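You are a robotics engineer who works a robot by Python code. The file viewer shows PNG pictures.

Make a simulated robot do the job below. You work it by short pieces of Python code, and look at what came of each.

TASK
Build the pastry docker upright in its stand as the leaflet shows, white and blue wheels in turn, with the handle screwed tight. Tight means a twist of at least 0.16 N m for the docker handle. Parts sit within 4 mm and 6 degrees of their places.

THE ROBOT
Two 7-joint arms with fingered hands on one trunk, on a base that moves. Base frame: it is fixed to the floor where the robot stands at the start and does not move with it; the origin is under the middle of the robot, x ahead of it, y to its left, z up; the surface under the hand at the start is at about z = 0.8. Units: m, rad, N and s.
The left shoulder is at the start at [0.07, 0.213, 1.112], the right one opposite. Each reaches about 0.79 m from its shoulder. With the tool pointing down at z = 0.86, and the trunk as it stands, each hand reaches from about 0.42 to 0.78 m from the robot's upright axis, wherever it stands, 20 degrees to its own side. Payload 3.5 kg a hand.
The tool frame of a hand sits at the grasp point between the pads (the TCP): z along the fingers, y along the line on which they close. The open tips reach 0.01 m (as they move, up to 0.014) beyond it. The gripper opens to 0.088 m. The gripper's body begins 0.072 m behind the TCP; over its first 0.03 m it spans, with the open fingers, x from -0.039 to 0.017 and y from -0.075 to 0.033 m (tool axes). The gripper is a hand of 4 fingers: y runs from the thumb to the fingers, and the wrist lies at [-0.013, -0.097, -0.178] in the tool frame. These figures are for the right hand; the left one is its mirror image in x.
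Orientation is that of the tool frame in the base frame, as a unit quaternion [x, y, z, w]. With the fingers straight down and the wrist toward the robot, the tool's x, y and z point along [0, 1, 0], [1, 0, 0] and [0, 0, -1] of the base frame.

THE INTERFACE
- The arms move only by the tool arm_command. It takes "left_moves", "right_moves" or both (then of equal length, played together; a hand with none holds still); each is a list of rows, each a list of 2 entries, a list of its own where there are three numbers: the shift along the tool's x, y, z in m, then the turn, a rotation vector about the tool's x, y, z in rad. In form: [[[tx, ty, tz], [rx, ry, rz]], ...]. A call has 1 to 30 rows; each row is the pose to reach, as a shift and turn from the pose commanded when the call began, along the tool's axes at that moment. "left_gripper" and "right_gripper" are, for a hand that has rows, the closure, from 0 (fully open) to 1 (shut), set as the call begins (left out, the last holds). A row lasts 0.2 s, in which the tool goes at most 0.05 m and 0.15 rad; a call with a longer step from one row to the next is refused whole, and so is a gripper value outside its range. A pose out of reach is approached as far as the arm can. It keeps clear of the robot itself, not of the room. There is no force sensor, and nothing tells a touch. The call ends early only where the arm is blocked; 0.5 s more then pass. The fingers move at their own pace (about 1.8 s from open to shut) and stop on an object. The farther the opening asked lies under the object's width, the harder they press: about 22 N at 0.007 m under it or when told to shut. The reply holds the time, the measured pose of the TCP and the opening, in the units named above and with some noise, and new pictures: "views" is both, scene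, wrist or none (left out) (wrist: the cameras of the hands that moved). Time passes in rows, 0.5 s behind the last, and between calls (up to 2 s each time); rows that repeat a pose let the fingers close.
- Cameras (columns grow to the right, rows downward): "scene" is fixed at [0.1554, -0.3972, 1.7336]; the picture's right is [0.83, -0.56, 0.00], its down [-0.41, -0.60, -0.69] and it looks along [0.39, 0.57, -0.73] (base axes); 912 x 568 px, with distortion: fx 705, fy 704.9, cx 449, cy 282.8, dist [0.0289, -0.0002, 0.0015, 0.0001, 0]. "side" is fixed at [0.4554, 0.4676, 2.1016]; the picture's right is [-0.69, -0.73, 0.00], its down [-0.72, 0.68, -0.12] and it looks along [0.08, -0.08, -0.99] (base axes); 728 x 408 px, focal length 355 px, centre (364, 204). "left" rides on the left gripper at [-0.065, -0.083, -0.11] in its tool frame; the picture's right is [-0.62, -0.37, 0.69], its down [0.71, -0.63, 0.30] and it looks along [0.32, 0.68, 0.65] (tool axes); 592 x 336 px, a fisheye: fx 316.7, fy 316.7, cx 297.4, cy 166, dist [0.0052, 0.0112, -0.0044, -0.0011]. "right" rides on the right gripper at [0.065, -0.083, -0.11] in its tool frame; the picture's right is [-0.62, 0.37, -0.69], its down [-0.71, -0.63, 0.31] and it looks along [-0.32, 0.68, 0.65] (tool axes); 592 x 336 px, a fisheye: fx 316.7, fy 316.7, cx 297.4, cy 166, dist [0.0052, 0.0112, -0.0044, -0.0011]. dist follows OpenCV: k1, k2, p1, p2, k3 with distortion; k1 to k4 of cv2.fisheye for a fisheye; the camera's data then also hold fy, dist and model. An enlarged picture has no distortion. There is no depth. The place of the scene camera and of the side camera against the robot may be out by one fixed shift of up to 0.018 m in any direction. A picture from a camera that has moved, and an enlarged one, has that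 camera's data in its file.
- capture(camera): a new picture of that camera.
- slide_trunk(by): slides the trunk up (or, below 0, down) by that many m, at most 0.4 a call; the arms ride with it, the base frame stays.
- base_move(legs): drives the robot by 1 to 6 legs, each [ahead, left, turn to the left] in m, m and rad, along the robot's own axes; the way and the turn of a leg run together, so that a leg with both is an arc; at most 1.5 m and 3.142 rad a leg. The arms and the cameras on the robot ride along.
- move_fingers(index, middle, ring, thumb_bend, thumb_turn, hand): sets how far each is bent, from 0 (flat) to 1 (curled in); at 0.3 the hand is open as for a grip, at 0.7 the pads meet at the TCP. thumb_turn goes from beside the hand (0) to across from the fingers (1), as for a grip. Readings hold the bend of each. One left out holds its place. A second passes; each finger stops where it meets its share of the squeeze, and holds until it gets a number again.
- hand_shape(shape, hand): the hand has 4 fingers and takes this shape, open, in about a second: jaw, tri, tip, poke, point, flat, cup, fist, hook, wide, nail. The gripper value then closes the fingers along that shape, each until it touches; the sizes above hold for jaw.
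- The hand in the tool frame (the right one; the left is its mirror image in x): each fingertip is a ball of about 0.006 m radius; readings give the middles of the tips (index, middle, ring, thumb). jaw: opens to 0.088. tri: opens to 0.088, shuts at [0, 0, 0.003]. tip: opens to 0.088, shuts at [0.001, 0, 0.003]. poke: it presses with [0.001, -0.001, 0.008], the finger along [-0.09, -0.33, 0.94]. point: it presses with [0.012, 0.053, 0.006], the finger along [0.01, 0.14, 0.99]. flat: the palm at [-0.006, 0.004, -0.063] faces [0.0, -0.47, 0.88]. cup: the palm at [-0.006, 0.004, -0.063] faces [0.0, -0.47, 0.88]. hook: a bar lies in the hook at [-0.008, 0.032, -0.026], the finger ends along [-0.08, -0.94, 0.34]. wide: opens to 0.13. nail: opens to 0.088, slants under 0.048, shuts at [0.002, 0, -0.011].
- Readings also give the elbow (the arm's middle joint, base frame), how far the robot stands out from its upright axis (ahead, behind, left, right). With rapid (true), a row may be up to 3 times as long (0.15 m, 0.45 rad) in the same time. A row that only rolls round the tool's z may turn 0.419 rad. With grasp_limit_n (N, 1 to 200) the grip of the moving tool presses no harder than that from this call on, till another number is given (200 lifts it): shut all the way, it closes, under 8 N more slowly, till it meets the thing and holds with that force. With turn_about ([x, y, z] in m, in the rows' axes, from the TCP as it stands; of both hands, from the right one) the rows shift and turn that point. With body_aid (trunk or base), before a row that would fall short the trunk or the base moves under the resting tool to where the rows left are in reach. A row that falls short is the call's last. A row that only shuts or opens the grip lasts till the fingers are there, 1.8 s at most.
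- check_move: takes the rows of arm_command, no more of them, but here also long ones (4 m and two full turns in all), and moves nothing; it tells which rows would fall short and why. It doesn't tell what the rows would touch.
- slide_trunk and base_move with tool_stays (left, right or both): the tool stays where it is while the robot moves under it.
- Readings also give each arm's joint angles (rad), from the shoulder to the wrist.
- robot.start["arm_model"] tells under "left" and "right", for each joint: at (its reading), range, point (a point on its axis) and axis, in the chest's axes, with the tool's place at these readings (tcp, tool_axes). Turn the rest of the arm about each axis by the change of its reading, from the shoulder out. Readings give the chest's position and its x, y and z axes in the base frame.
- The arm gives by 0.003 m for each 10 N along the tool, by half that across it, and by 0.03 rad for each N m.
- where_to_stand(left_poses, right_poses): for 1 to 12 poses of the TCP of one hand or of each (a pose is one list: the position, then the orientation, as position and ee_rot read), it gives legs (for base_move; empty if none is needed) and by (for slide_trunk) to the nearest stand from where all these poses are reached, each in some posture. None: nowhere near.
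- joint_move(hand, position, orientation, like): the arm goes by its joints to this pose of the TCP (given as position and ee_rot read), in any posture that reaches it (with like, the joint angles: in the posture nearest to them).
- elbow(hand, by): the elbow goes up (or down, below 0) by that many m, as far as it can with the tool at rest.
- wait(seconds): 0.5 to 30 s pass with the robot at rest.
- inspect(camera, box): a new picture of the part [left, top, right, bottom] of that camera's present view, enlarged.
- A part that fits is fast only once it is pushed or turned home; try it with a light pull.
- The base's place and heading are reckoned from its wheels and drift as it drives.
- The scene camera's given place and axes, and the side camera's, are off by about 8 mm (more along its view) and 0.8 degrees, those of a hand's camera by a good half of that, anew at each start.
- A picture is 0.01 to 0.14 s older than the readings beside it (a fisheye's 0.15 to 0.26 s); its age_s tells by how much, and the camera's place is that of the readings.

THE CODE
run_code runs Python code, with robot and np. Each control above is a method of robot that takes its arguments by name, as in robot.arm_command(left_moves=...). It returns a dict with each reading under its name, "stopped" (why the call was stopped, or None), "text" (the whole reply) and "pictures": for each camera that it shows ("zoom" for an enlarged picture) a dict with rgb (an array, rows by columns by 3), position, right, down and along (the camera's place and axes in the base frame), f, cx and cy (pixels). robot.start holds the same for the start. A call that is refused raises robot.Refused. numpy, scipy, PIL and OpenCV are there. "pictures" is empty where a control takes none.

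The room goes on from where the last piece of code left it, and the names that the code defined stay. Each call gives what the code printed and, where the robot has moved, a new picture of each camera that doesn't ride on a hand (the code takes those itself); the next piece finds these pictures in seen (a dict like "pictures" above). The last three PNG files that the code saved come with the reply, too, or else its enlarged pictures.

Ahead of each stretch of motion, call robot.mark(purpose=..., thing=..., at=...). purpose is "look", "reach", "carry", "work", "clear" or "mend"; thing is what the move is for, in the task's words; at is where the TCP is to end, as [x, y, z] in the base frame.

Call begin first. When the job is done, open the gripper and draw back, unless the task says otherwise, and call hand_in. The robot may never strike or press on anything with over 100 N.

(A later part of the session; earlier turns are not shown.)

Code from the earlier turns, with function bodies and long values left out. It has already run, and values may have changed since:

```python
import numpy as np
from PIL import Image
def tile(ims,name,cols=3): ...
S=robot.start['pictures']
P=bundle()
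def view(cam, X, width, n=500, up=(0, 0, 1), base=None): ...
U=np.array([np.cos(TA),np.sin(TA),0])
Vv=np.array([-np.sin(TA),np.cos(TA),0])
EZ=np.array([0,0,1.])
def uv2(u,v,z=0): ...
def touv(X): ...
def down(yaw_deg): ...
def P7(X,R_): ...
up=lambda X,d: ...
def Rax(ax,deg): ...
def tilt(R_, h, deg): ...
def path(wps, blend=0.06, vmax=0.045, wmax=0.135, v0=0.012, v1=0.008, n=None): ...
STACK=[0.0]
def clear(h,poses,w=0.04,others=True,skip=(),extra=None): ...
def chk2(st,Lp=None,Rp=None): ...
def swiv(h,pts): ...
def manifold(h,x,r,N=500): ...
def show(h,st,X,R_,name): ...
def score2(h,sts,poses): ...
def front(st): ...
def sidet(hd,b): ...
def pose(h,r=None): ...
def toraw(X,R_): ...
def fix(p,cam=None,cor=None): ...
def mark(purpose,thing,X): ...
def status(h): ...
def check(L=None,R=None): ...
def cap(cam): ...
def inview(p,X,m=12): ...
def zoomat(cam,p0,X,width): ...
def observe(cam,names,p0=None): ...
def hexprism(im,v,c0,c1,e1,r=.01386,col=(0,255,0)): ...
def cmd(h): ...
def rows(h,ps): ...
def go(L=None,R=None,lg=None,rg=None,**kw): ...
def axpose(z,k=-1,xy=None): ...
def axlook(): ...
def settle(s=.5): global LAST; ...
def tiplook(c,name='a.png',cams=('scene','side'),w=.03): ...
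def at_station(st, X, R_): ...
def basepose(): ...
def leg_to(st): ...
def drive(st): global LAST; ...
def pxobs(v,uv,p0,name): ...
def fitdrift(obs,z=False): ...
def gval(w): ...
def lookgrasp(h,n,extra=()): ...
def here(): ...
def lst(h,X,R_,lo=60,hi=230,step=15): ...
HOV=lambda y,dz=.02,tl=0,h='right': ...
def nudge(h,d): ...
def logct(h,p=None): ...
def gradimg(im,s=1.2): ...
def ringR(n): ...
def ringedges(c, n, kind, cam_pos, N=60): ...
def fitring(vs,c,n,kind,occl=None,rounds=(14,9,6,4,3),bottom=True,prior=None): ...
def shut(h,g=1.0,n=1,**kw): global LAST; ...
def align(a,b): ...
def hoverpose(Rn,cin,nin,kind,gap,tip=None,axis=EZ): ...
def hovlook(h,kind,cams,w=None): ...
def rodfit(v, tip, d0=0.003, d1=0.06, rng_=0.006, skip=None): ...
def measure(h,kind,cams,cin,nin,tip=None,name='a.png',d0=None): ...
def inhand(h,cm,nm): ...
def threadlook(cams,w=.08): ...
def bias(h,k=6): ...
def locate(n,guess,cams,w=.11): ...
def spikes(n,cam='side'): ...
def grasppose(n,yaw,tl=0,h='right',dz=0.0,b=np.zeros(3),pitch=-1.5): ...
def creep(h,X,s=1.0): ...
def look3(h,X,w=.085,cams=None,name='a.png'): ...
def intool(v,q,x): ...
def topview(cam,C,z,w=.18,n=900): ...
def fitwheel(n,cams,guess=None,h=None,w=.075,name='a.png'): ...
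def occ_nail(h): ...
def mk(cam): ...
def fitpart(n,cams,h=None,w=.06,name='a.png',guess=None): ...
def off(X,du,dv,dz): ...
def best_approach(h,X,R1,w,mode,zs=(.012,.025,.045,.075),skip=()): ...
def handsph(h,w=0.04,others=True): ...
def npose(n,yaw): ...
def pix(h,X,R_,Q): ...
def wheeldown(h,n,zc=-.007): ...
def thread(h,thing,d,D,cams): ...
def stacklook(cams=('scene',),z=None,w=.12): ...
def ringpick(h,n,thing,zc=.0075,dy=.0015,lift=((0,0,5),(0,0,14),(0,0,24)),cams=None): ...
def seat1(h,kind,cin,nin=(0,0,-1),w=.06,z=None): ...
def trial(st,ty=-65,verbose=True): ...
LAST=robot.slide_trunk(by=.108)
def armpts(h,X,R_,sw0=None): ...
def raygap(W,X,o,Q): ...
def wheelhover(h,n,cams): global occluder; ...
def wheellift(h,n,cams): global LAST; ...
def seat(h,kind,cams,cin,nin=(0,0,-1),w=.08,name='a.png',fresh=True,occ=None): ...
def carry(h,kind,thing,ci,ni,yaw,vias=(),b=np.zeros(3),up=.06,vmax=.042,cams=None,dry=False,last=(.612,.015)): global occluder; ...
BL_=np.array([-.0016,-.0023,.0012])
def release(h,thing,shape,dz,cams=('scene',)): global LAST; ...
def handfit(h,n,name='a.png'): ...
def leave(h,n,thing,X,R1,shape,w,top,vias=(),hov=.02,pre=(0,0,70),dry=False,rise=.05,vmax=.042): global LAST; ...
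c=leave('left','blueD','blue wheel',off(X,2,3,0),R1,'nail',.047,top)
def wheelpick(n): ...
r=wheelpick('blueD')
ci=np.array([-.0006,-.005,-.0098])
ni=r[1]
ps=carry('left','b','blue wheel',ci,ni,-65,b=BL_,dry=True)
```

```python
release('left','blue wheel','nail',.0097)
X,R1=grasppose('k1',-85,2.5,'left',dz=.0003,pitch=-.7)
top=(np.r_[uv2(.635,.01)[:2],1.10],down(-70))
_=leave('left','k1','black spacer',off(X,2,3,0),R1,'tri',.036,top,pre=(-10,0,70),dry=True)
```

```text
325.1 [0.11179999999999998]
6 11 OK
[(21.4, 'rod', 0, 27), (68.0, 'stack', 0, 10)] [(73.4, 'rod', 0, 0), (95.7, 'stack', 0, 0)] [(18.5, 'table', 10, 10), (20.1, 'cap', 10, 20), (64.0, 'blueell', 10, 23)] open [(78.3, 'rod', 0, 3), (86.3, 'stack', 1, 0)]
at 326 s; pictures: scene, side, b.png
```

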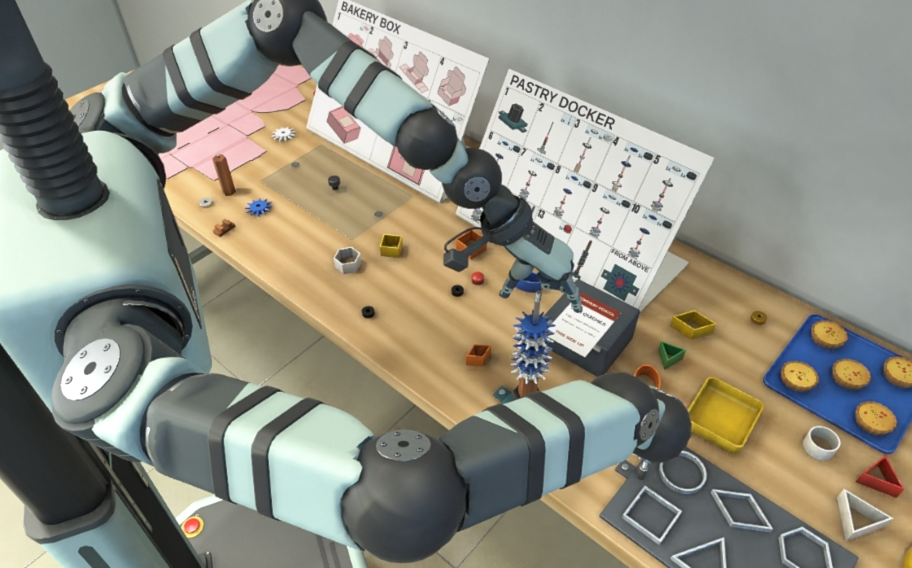

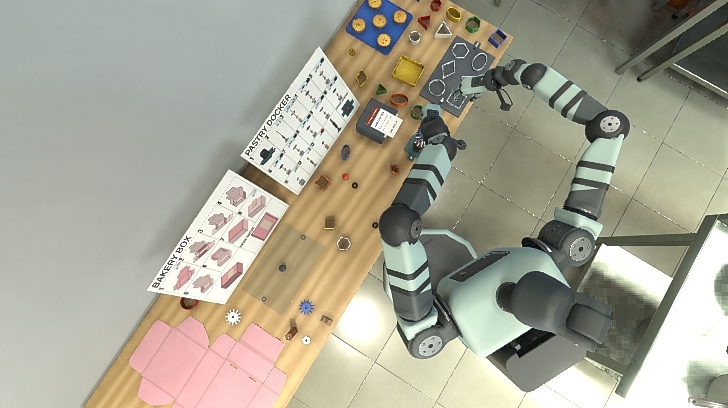

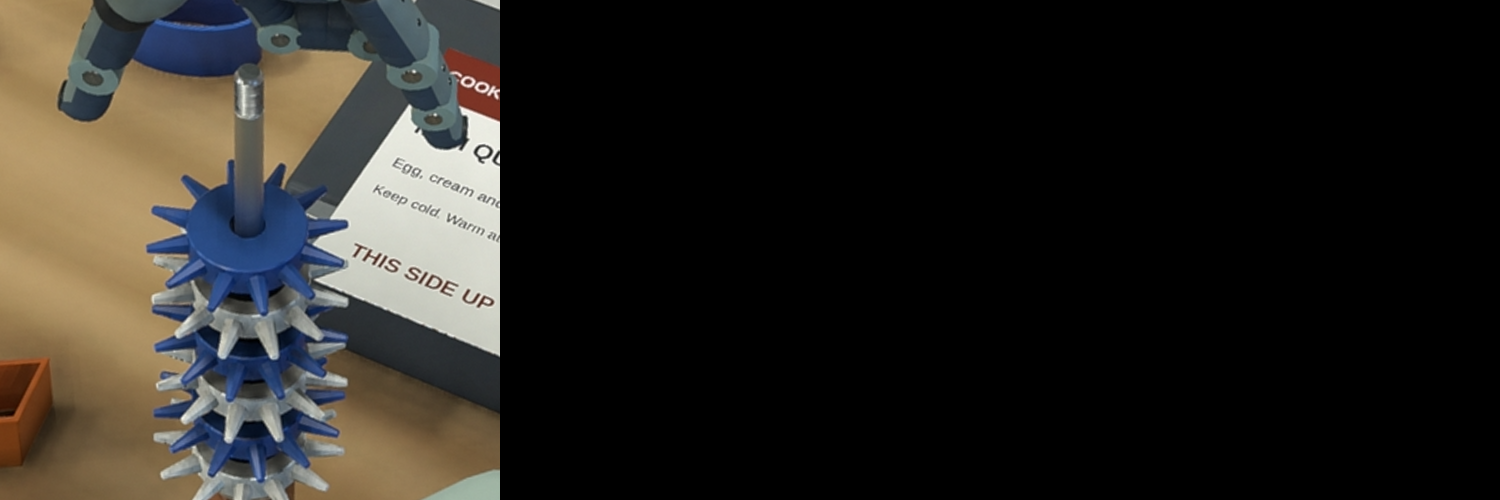

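```python
c=leave('left','k1','black spacer',off(X,2,3,0),R1,'tri',.036,top,pre=(-10,0,70))
```

```text
6 11 OK
[(21.4, 'rod', 0, 27), (68.0, 'stack', 0, 10)] [(73.4, 'rod', 0, 0), (95.7, 'stack', 0, 0)] [(18.5, 'table', 10, 10), (20.1, 'cap', 10, 20), (64.0, 'blueell', 10, 23)] open [(78.3, 'rod', 0, 3), (86.3, 'stack', 1, 0)]
t 331.8 n 11 err mm [-1.7  0.3  1.9] deg [ 0.03 -0.05  0.14]
left uvz [0.7121 0.163  0.8291] w 0.0364 swiv 135 q [ 1.74  0.57  0.63  1.57  0.06 -0.09 -1.52] margin 0.95
P in tool [-1.7  3.5 25.3] by hand camera [ 0.3  0.2 22.5] q 0.59 yaw -84.9 [[-0.0071, 0.024, 0.003], [0.0062, 0.0242, 0.0033], [0.0003, -0.0258, 0.0035]]
at 332 s; pictures: scene, side, a.png
```

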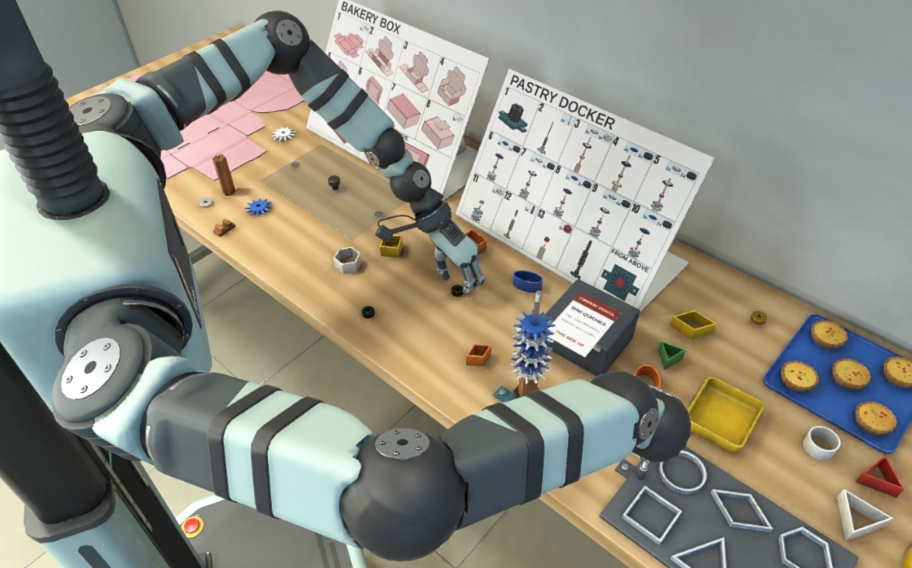

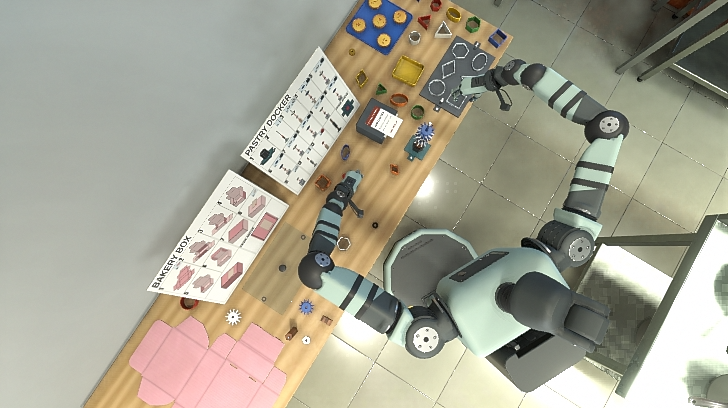

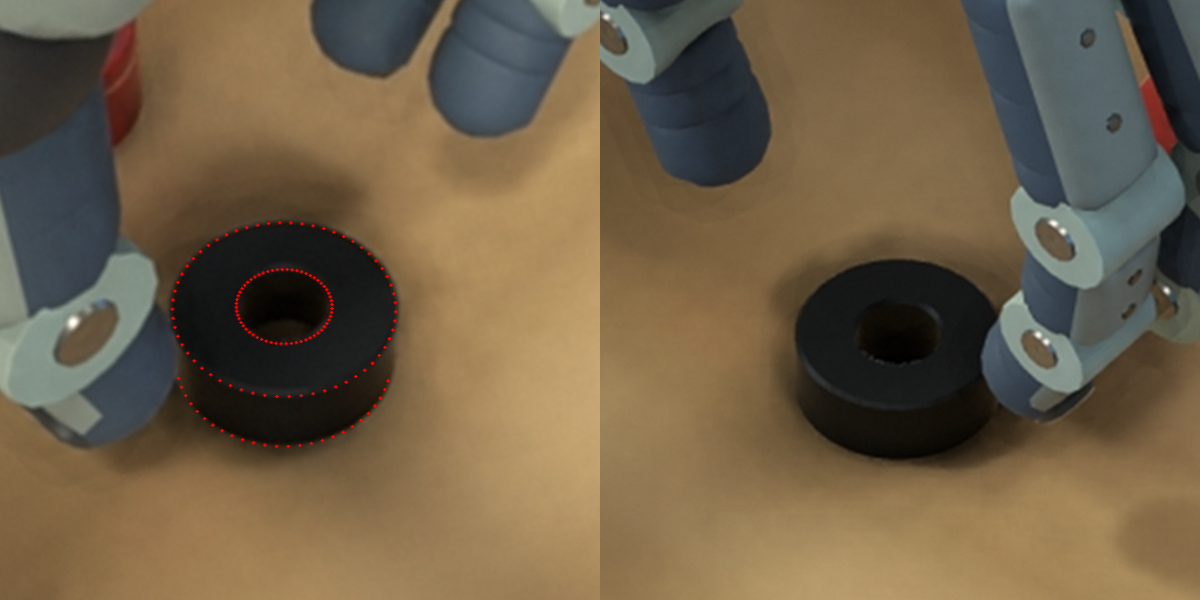

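```python
P['k1']=c
r=ringpick('left','k1','black spacer',dy=.0)
print(r)
if r is not None:
    ci=r[0];nl=cmd('left')[1].T@EZ;ni=nl*.7+r[1]*.3;ni/=np.linalg.norm(ni)
    ps=carry('left','k','black spacer',ci,ni,-65,b=BL_,dry=True,last=(.63,.01))
```

```text
t 333.4 n 3 err mm [-1.6 -1.2  3.6] deg [ 0.14 -0.03  0.14]
left uvz [0.7131 0.1611 0.8105] w 0.037 swiv 135 q [ 1.68  0.55  0.62  1.51  0.02 -0.09 -1.52] margin 0.95
tip heights [8.1 8.4 7.4] part in tool [ 0.  -1.6  6.8]
t 334.7 w 0.012 [[-0.0083, 0.0095, 0.0035], [-0.0009, -0.0231, 0.0023]] None z 0.0114
[[-0.0083, 0.0095, 0.0035], [0.006, 0.0081, 0.0036], [0.0208, -0.0064, -0.0463], [-0.0009, -0.0231, 0.0023]] span 31.9
t 335.8 n 3 err mm [-0.5 -1.4  0.9] deg [0.01 0.07 0.25]
left uvz [0.7141 0.1607 0.8318] w 0.0113 swiv 135 q [ 1.75  0.56  0.62  1.56  0.05 -0.09 -1.51] margin 0.95
[[-0.0083, 0.0095, 0.0035], [0.0068, 0.0089, 0.0024], [0.0211, -0.0049, -0.0523], [-0.0002, -0.0201, 0.0035]]
   left [ 0.1 -5.6  1.2] [ 0.017  0.059 -0.998] q 0.78
tips [[-0.0083, 0.0095, 0.0035], [0.0068, 0.0089, 0.0024], [-0.0002, -0.0201, 0.0035]] 0.0113 t 335.8
(array([ 0.0001, -0.0056,  0.0012]), array([ 0.0168,  0.0592, -0.9981]))
14 OK [(10.2, 'rod', 12, 10), (54.0, 'cap', 0, 20), (64.0, 'table', 0, 10)] load [(30.6, 'rod', 8, 0), (71.7, 'stack', 8, 40)]
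at 336 s; pictures: scene, side, a.png
```

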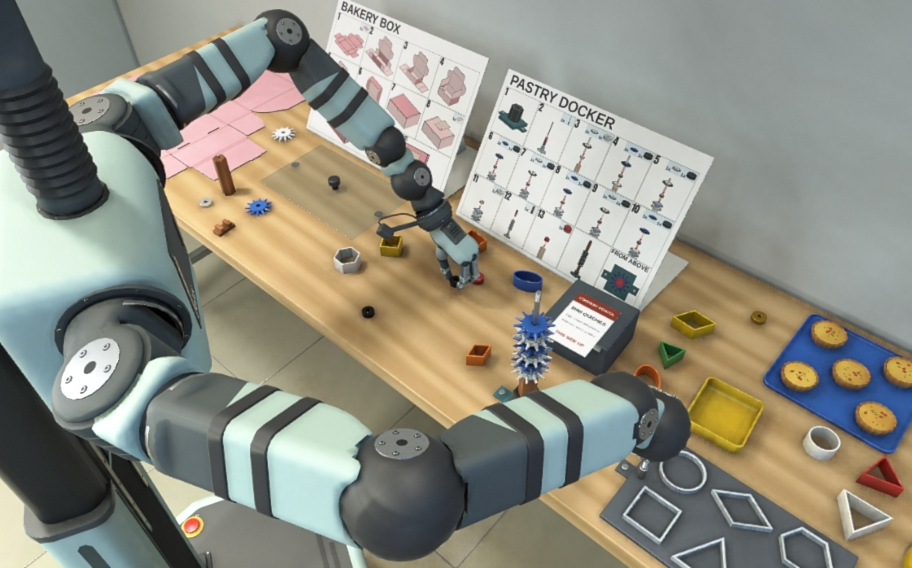

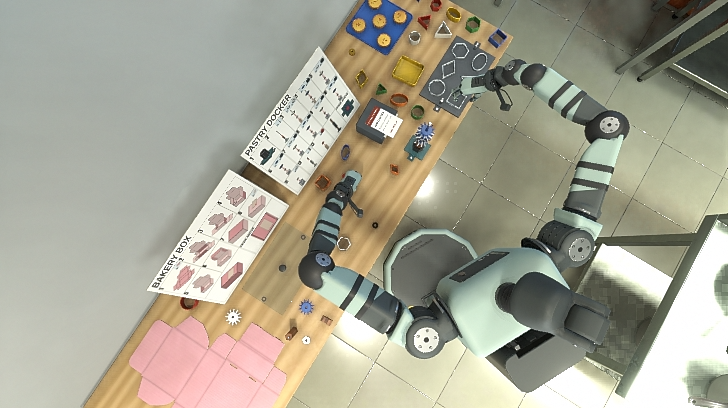

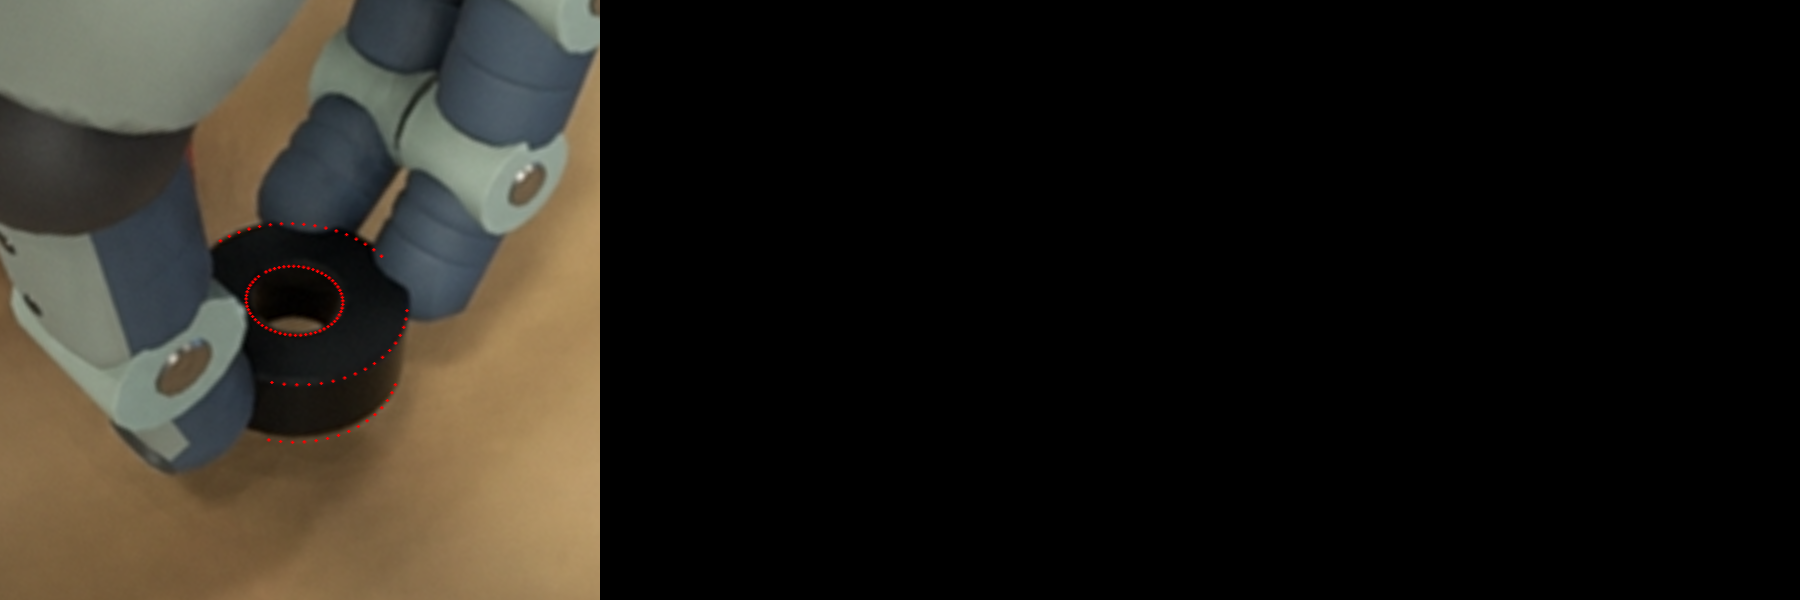

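```python
ci=np.array([-.0004,-.0042,.001])
m=carry('left','k','black spacer',ci,ni,-65,b=BL_,last=(.63,.01))
```

```text
14 OK [(10.7, 'rod', 12, 10), (53.9, 'cap', 0, 20), (63.8, 'table', 0, 10)] load [(31.1, 'rod', 8, 0), (71.7, 'stack', 8, 40)]
t 339.6 n 14 err mm [ 1.2 -0.9  1.5] deg [-0.16 -0.15  0.08]
left uvz [ 0.594  -0.0912  1.0902] w 0.0102 swiv 147 q [ 2.22 -0.13  1.04  1.34  0.68 -0.19 -0.56] margin 0.27
left rod off -3.1 slope 0.005 sc 22 ring-rod lateral 0.6 tilt [-1.7  0.4] q 0.73
scene rod off -0.0 slope 0.000 sc 31 ring-rod lateral 1.1 tilt [0.8 1.7] q 0.82
offset uv mm [ 0.5 -1. ] gap [8.8 7.7] by arm [3.2 0.5 8.4]
[[-0.0083, 0.0095, 0.0035], [0.0068, 0.0089, 0.0024], [-0.0009, -0.0197, 0.0033]]
at 340 s; pictures: scene, side, a.png
```

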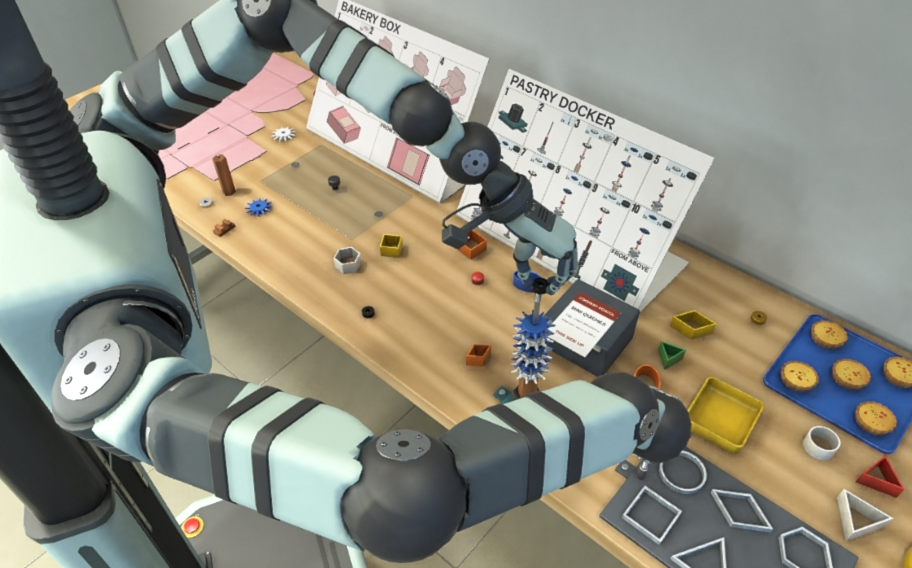

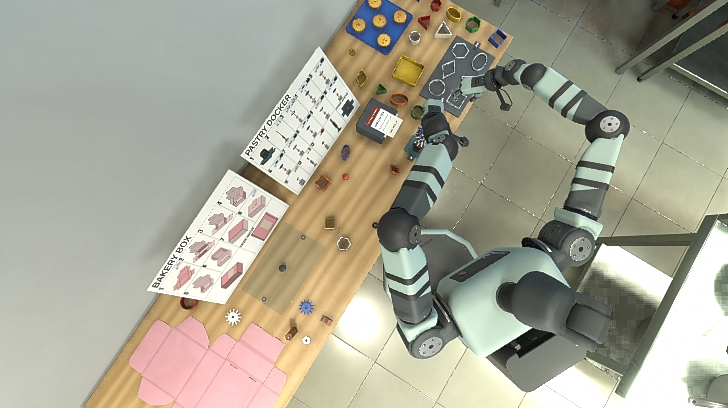

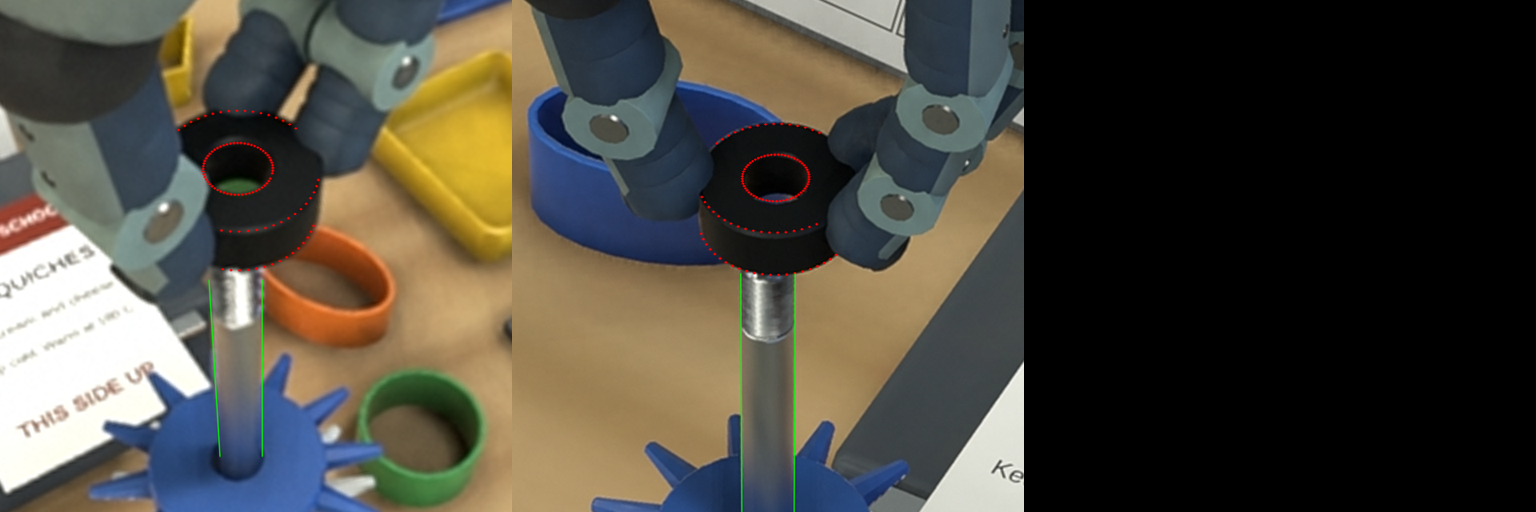

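```python
thread('left','black spacer',-U*.0003+Vv*.0004,.030,('scene','left'))
```

```text
t 341.8 n 6 err mm [-0.4 -1.3  1. ] deg [-0.05 -0.11 -0.03]
left uvz [ 0.592  -0.0908  1.0597] w 0.0111 swiv 146 q [ 2.16 -0.14  1.01  1.36  0.65 -0.12 -0.55] margin 0.26
[[-0.0085, 0.0079, 0.0043], [0.0075, 0.0079, 0.0025], [0.0211, -0.0049, -0.0523], [0.0008, -0.0194, 0.0034]]
at 342 s; pictures: scene, side, a.png
```

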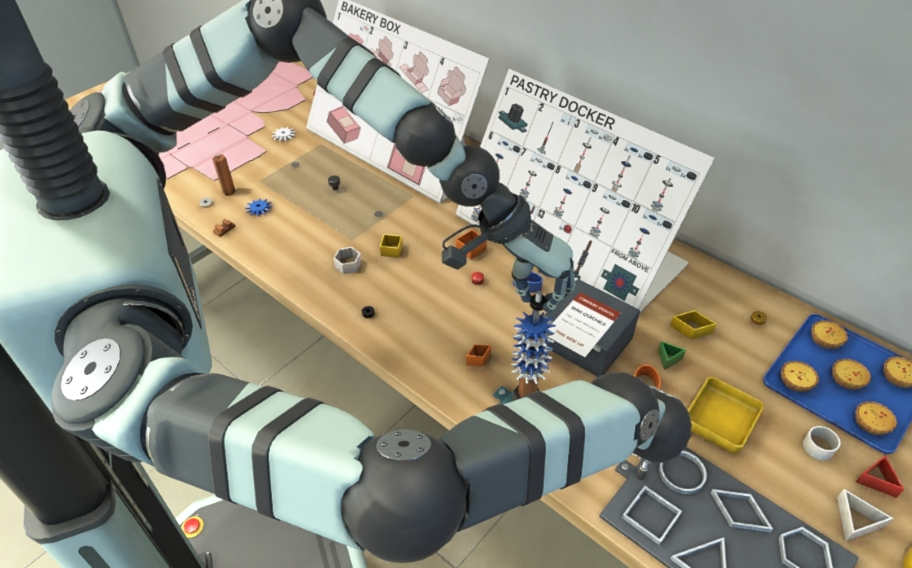

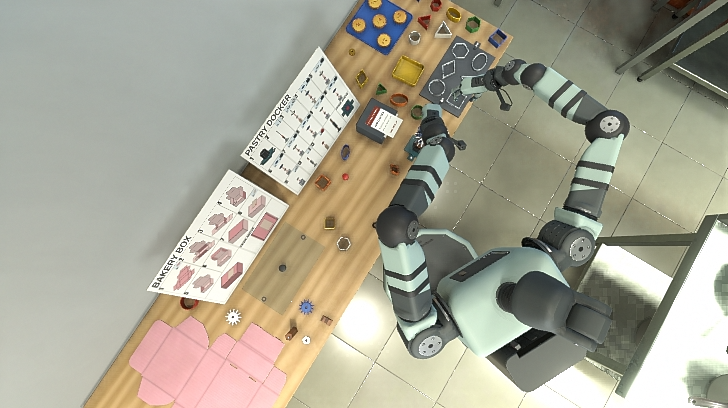

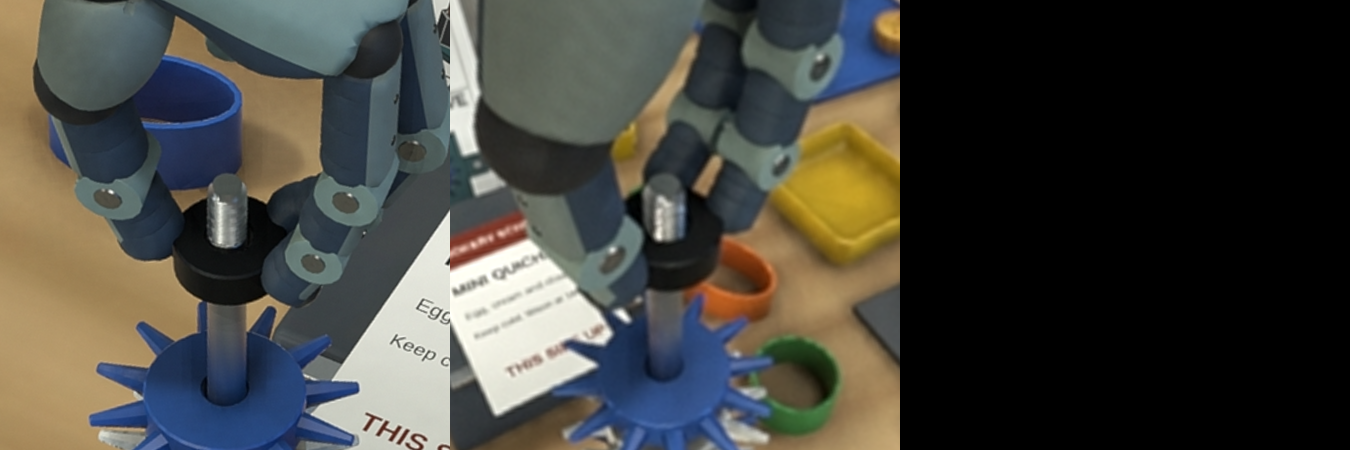

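```python
mark('clear','black spacer',cmd('left')[0])
shut('left',gval(.036),2);STACK[0]+=.009
S['scene']=cap('scene');S['side']=cap('side');stacklook(w=.14)
cw,o=fitwheel('whiteA',('scene','side'),name='c.png');print(touv(P['whiteA']))
top=(np.r_[uv2(.62,.02)[:2],1.10],down(-63))
for yaw in(-15.3,14.7,44.7):
    X,R1=npose('whiteA',yaw);print(yaw,clear('left',[(X+EZ*z,R1) for z in(0,.02,.05)],.047,'nail',skip=('table','whiteA'))[:3])
    VI=[(np.r_[uv2(.70,.25)[:2],1.06],down(-50),.1),(np.r_[uv2(.74,.5)[:2],1.0],down((yaw-50)/2),.1)]
    a,b=leave('left','whiteA','white wheel',X,R1,'nail',.047,top,vias=VI,pre=(-20,-10,70),dry=True,vmax=.047)
    w=armpts('left',X,R1)
    if w: print([touv(x).round(3).tolist() for x in w[0]],w[1:])
tile([Image.fromarray(view(c_,P['whiteA'],.3,600)['rgb']) for c_ in('scene','side')],'a.png',2)
```

```text
t 343.3 w 0.0374 [[-0.0069, 0.024, 0.0035], [0.0001, -0.0266, 0.0033]] None z 0.2606
scene [0.8255 0.7915 0.8093] spike 29.7 571
side [0.8253 0.7916 0.8093] spike 29.7 480
joint [0.8254 0.7916 0.8093] q 1.4263598441572143
[0.8255 0.7915 0.8043]
-15.3 [(1.4, 'leaf2', 0, 3), (73.5, 'pane', 0, 4), (76.6, 'handle', 0, 24)]
6 23 left hand would fall short: row 28, 29 (row 28: the arm is stretched; short by 0.008 m and 0.0 rad; the last pose is in reach with the trunk moved by -0.05 m; with body_aid the robot looks for a place from which the rows are in reach)
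[(36.1, 'rod', 0, 37), (49.3, 'stack', 0, 10)] [(80.0, 'rod', 0, 3), (101.9, 'stack', 0, 0)] [(8.0, 'leaf2', 22, 3), (18.0, 'table', 22, 0), (78.0, 'pane', 22, 3)] open [(92.7, 'rod', 0, 3), (109.1, 'stack', 0, 0)]
14.7 [(20.5, 'leaf2', 0, 4), (70.7, 'pane', 0, 13), (87.0, 'handle', 0, 23)]
6 23 OK
[(36.1, 'rod', 0, 37), (49.3, 'stack', 0, 10)] [(80.0, 'rod', 0, 3), (101.9, 'stack', 0, 0)] [(18.0, 'table', 22, 0), (24.0, 'leaf2', 22, 3), (75.9, 'pane', 22, 13)] open [(92.7, 'rod', 0, 3), (109.1, 'stack', 0, 0)]
[[0.3, 0.381, 1.207], [0.331, 0.441, 1.207], [0.388, 0.508, 1.197], [0.529, 0.654, 1.148], [0.681, 0.754, 1.018], [0.729, 0.779, 0.97], [0.761, 0.788, 0.926]] (np.float64(152.7166786653291), np.float64(0.6674821143526297))
44.7 [(38.9, 'leaf2', 0, 0), (49.2, 'pane', 0, 13), (89.7, 'handle', 0, 23)]
6 23 OK
[(36.1, 'rod', 0, 37), (49.3, 'stack', 0, 10)] [(80.0, 'rod', 0, 3), (101.9, 'stack', 0, 0)] [(18.0, 'table', 22, 0), (44.0, 'leaf2', 22, 0), (55.4, 'pane', 22, 13)] open [(93.0, 'rod', 0, 3), (109.2, 'stack', 0, 0)]
[[0.3, 0.381, 1.207], [0.331, 0.441, 1.207], [0.407, 0.486, 1.205], [0.583, 0.594, 1.172], [0.712, 0.7, 1.024], [0.748, 0.732, 0.97], [0.771, 0.756, 0.926]] (np.float64(191.42882471321923), np.float64(0.8122690027914797))
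at 343 s; pictures: scene, side, b.png, c.png, a.png
```

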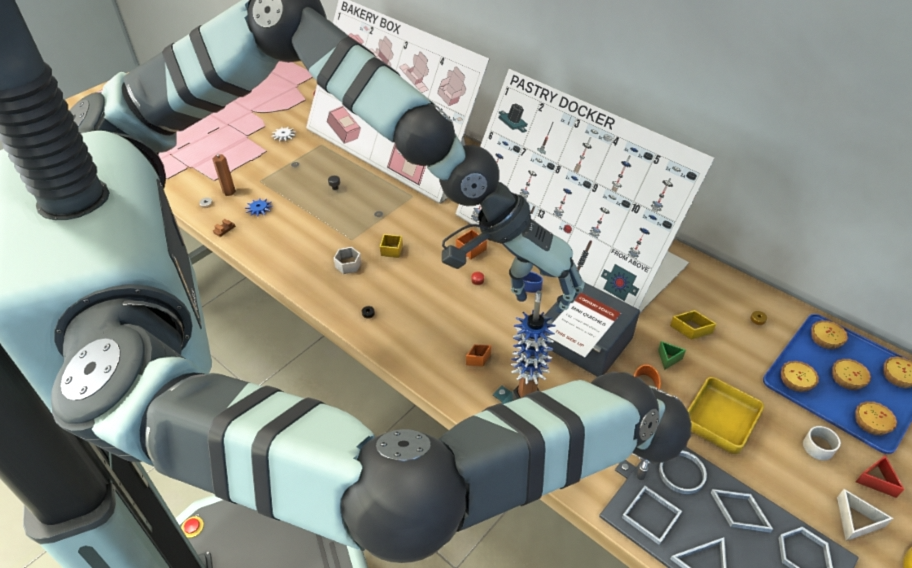

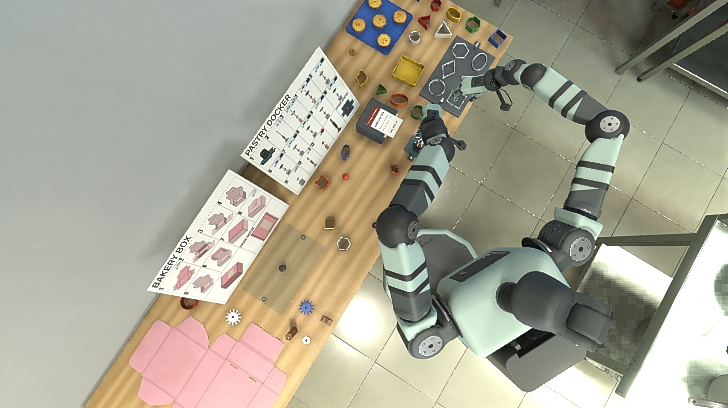

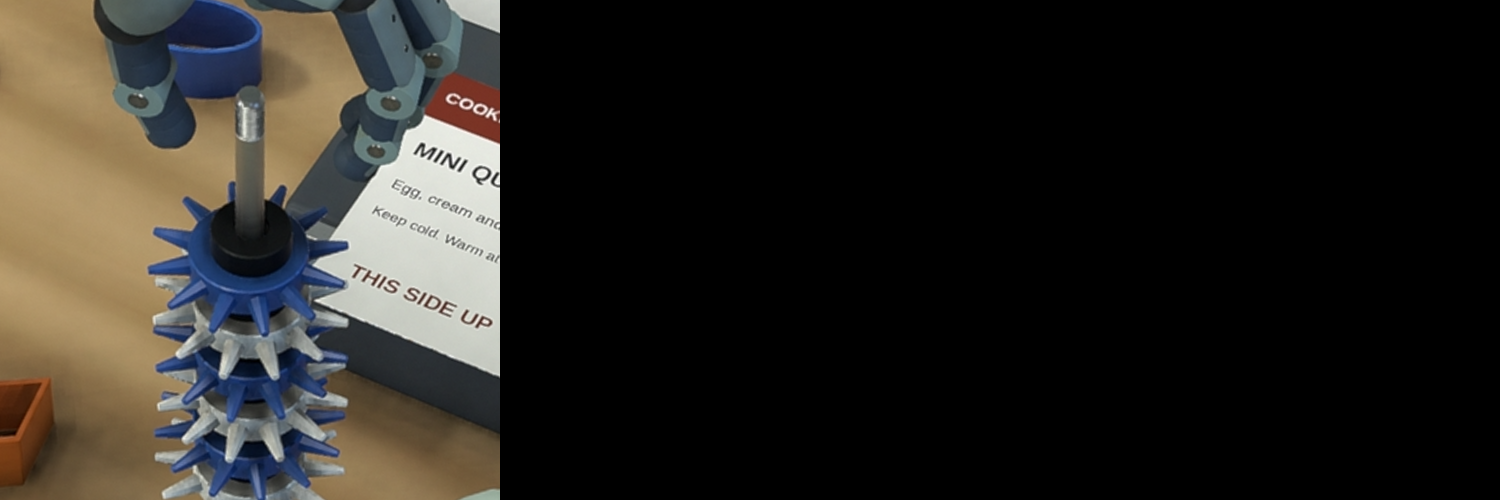

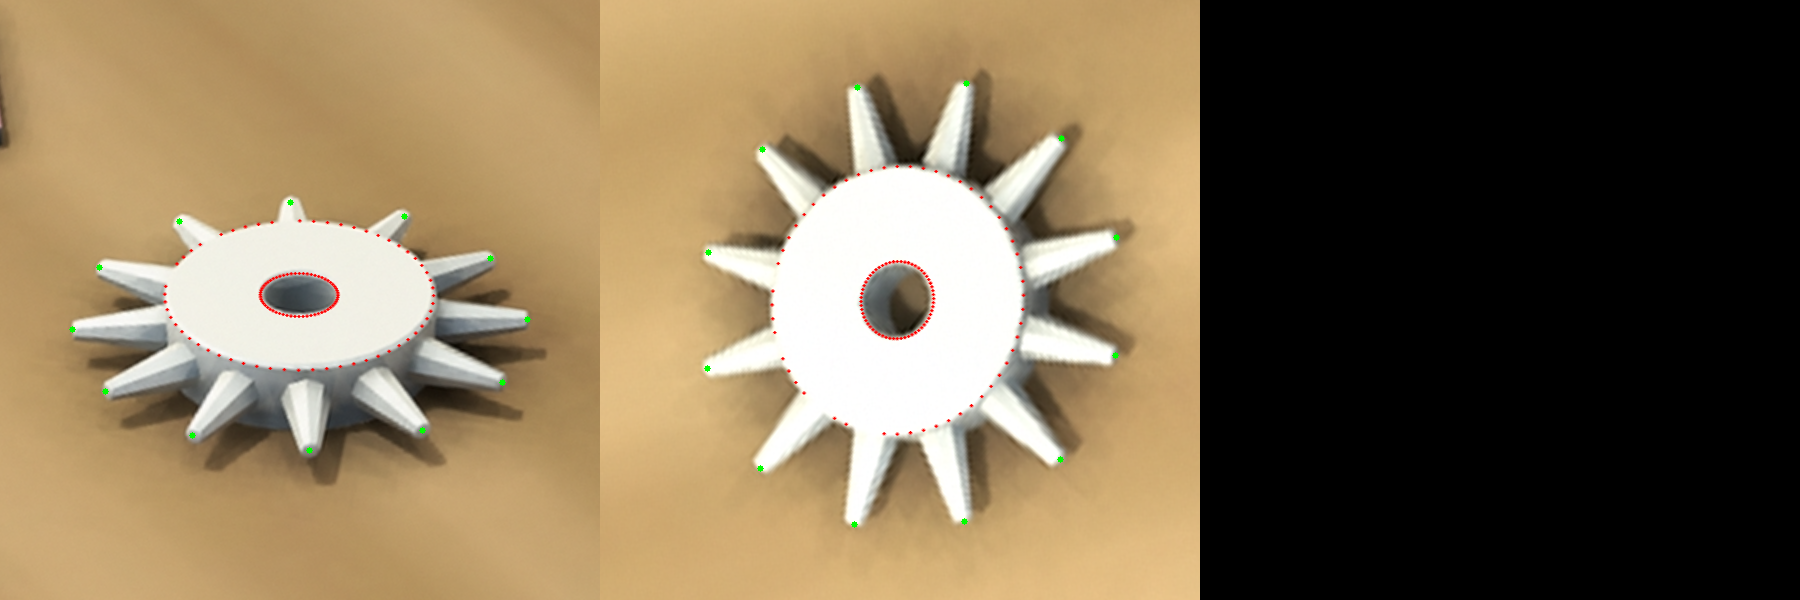

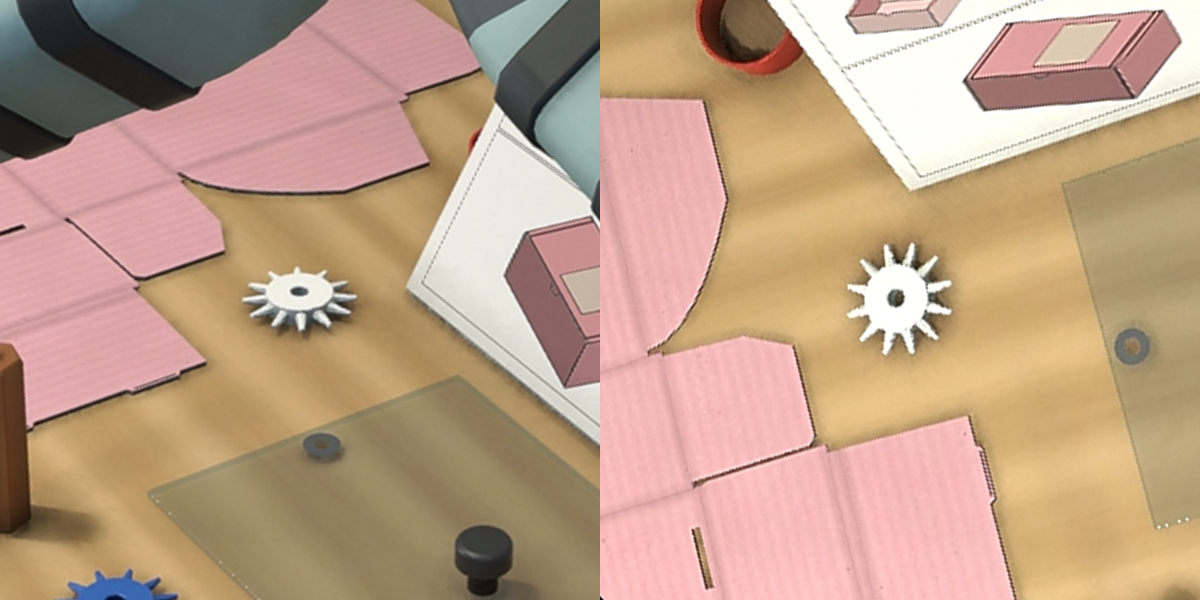

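```python
yaw=14.7;X,R1=npose('whiteA',yaw)
VI=[(np.r_[uv2(.70,.25)[:2],1.06],down(-50),.1),(np.r_[uv2(.74,.5)[:2],1.0],down(-20),.1)]
a,b=leave('left','whiteA','white wheel',X,R1,'nail',.047,top,vias=VI,pre=(-20,-10,70),dry=True,vmax=.047)
ck=check(L=a[1::2]+b+[(off(X,7,7,-3),R1)]);print(ck)
if ck=='OK': c=leave('left','whiteA','white wheel',off(X,1,2,0),R1,'nail',.047,top,vias=VI,pre=(-20,-10,70),vmax=.047)
```

```text
6 23 OK
[(36.1, 'rod', 0, 37), (49.3, 'stack', 0, 10)] [(80.0, 'rod', 0, 3), (101.9, 'stack', 0, 0)] [(18.0, 'table', 22, 0), (24.0, 'leaf2', 22, 3), (75.9, 'pane', 22, 13)] open [(92.7, 'rod', 0, 3), (109.1, 'stack', 0, 0)]
OK
6 23 OK
[(36.1, 'rod', 0, 37), (49.3, 'stack', 0, 10)] [(80.0, 'rod', 0, 3), (101.9, 'stack', 0, 0)] [(18.0, 'table', 22, 0), (25.4, 'leaf2', 22, 3), (77.7, 'pane', 22, 13)] open [(92.7, 'rod', 0, 3), (109.1, 'stack', 0, 0)]
t 352.4 n 23 err mm [-0.4 -0.4  0.1] deg [-0.08  0.31  0.29]
left uvz [0.826  0.7933 0.8125] w 0.0474 swiv 158 q [ 1.5   1.34  0.4   0.79 -0.06 -0.24 -0.66] margin 0.76
P in tool [-1.8 -0.7  8. ] by hand camera [ 0.6 -0.1  3.3] q 0.91 yaw 15.0 [[0.0003, 0.0301, -0.0107], [0.0074, -0.003, -0.0389], [-0.0004, -0.0305, -0.0115]]
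at 353 s; pictures: scene, side, a.png
```

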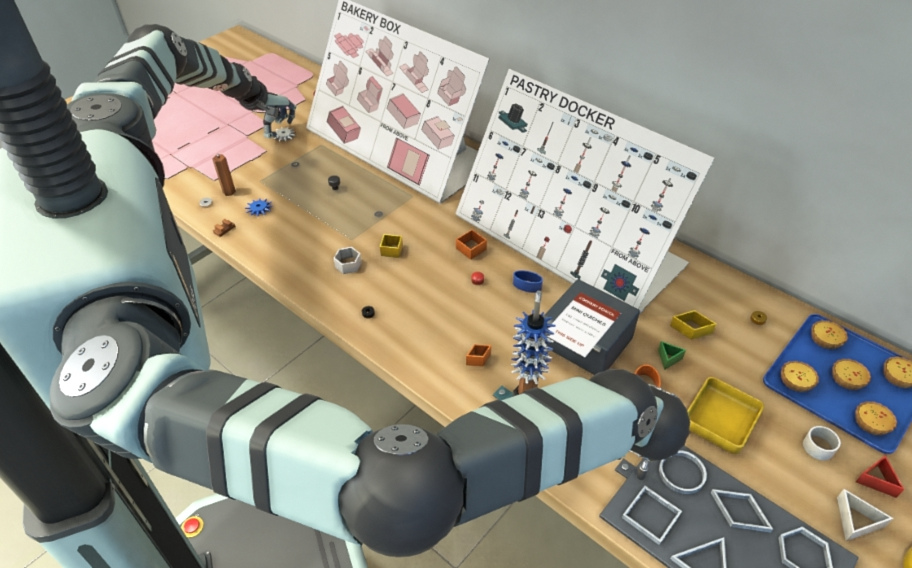

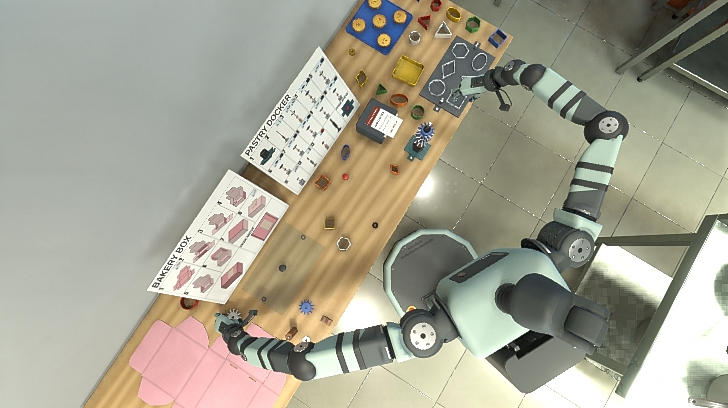

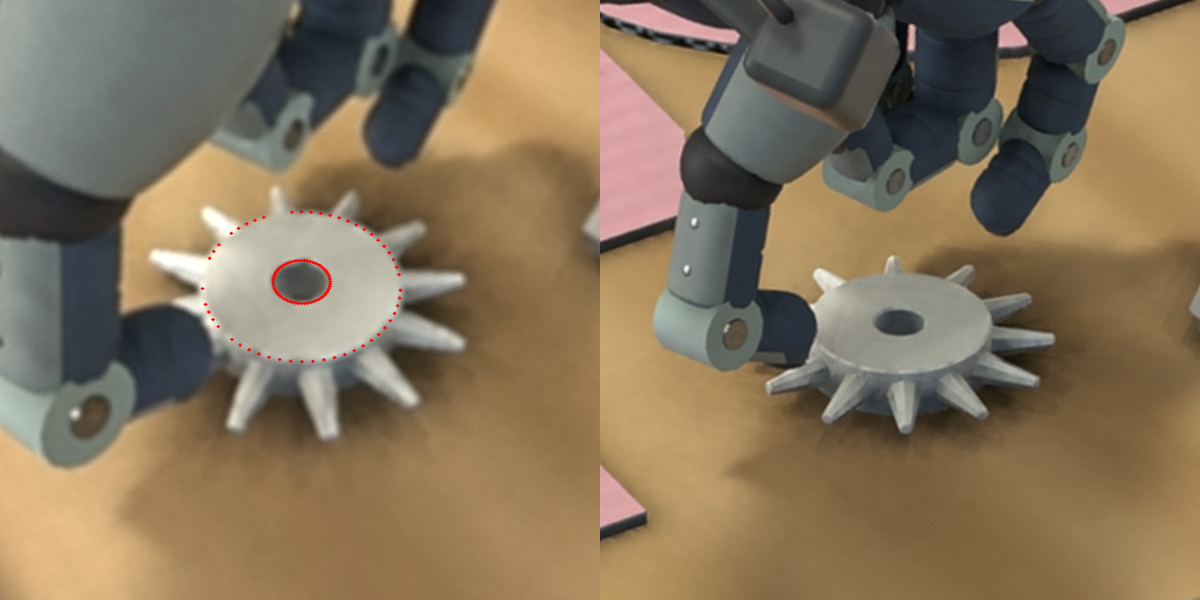

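```python
P['whiteA']=c
r=wheelpick('whiteA');print(r)
if r is not None:
    VI2=VI[::-1]
    ps=carry('left','w','white wheel',r[0],r[1],-65,b=BL_,vias=VI2,dry=True,vmax=.045)
```

```text
t 353.8 n 3 err mm [-2.4  0.7  3.5] deg [0.06 0.1  0.39]
left uvz [0.8241 0.7953 0.7954] w 0.0474 swiv 163 q [ 1.26  1.27  0.48  0.67 -0.17 -0.26 -0.52] margin 0.64
[0.0003, 0.0301, -0.0107] [-0.0004, -0.0305, -0.0115] TCP h -4.0 wheel in tool [-1.7  1.  -9. ]
t 355.0 w 0.037 [[-0.0009, 0.0238, -0.0097], [-0.0007, -0.0255, -0.0102]] None z -0.0041
span 49.3 [[-0.0009, 0.0238, -0.0097], [0.0074, -0.003, -0.0389], [0.0206, -0.0063, -0.0466], [-0.0007, -0.0255, -0.0102]]
t 356.1 n 3 err mm [ 0.2 -0.3  1. ] deg [-0.14  0.21  0.39]
left uvz [0.8264 0.7937 0.8169] w 0.0298 swiv 157 q [ 1.54  1.34  0.37  0.79 -0.05 -0.25 -0.67] margin 0.76
span 47.7
   left [ 1.2 -3.  -9.2] [ 0.043 -0.105 -0.994] q 0.75
   scene [-1.1 -4.8 -9.1] [ 0.07  -0.06  -0.996] q 0.96
tips [[-0.0007, 0.0189, -0.0087], [0.0074, -0.003, -0.0389], [-0.0016, -0.0288, -0.0096]] 0.0298 t 356.1
   left [ 0.  -5.2 -9.2] [ 0.062 -0.048 -0.997] q 0.61
   scene [-1.9 -6.9 -9.2] [ 0.072 -0.045 -0.996] q 0.60
tips [[-0.002, 0.0166, -0.0079], [0.0074, -0.003, -0.0389], [-0.0019, -0.0296, -0.0105]] 0.0322 t 357.1
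   left [ -0.6  -6.1 -10.2] [ 0.079 -0.048 -0.996] q 0.79
   scene [ -3.   -8.2 -10.2] [ 0.072 -0.045 -0.996] q 0.60
tips [[-0.002, 0.0166, -0.0079], [0.0074, -0.003, -0.0389], [-0.0019, -0.0296, -0.0105]] 0.0322 t 357.1
(array([-0.0006, -0.0061, -0.0102]), array([ 0.0754, -0.0464, -0.9961]))
26 OK [(17.9, 'rod', 24, 10), (42.7, 'leaf2', 0, 3), (63.9, 'stack', 24, 0)] load [(20.1, 'rod', 20, 34), (48.4, 'stack', 20, 34)]
at 357 s; pictures: scene, side, c.png, a.png, b.png
```

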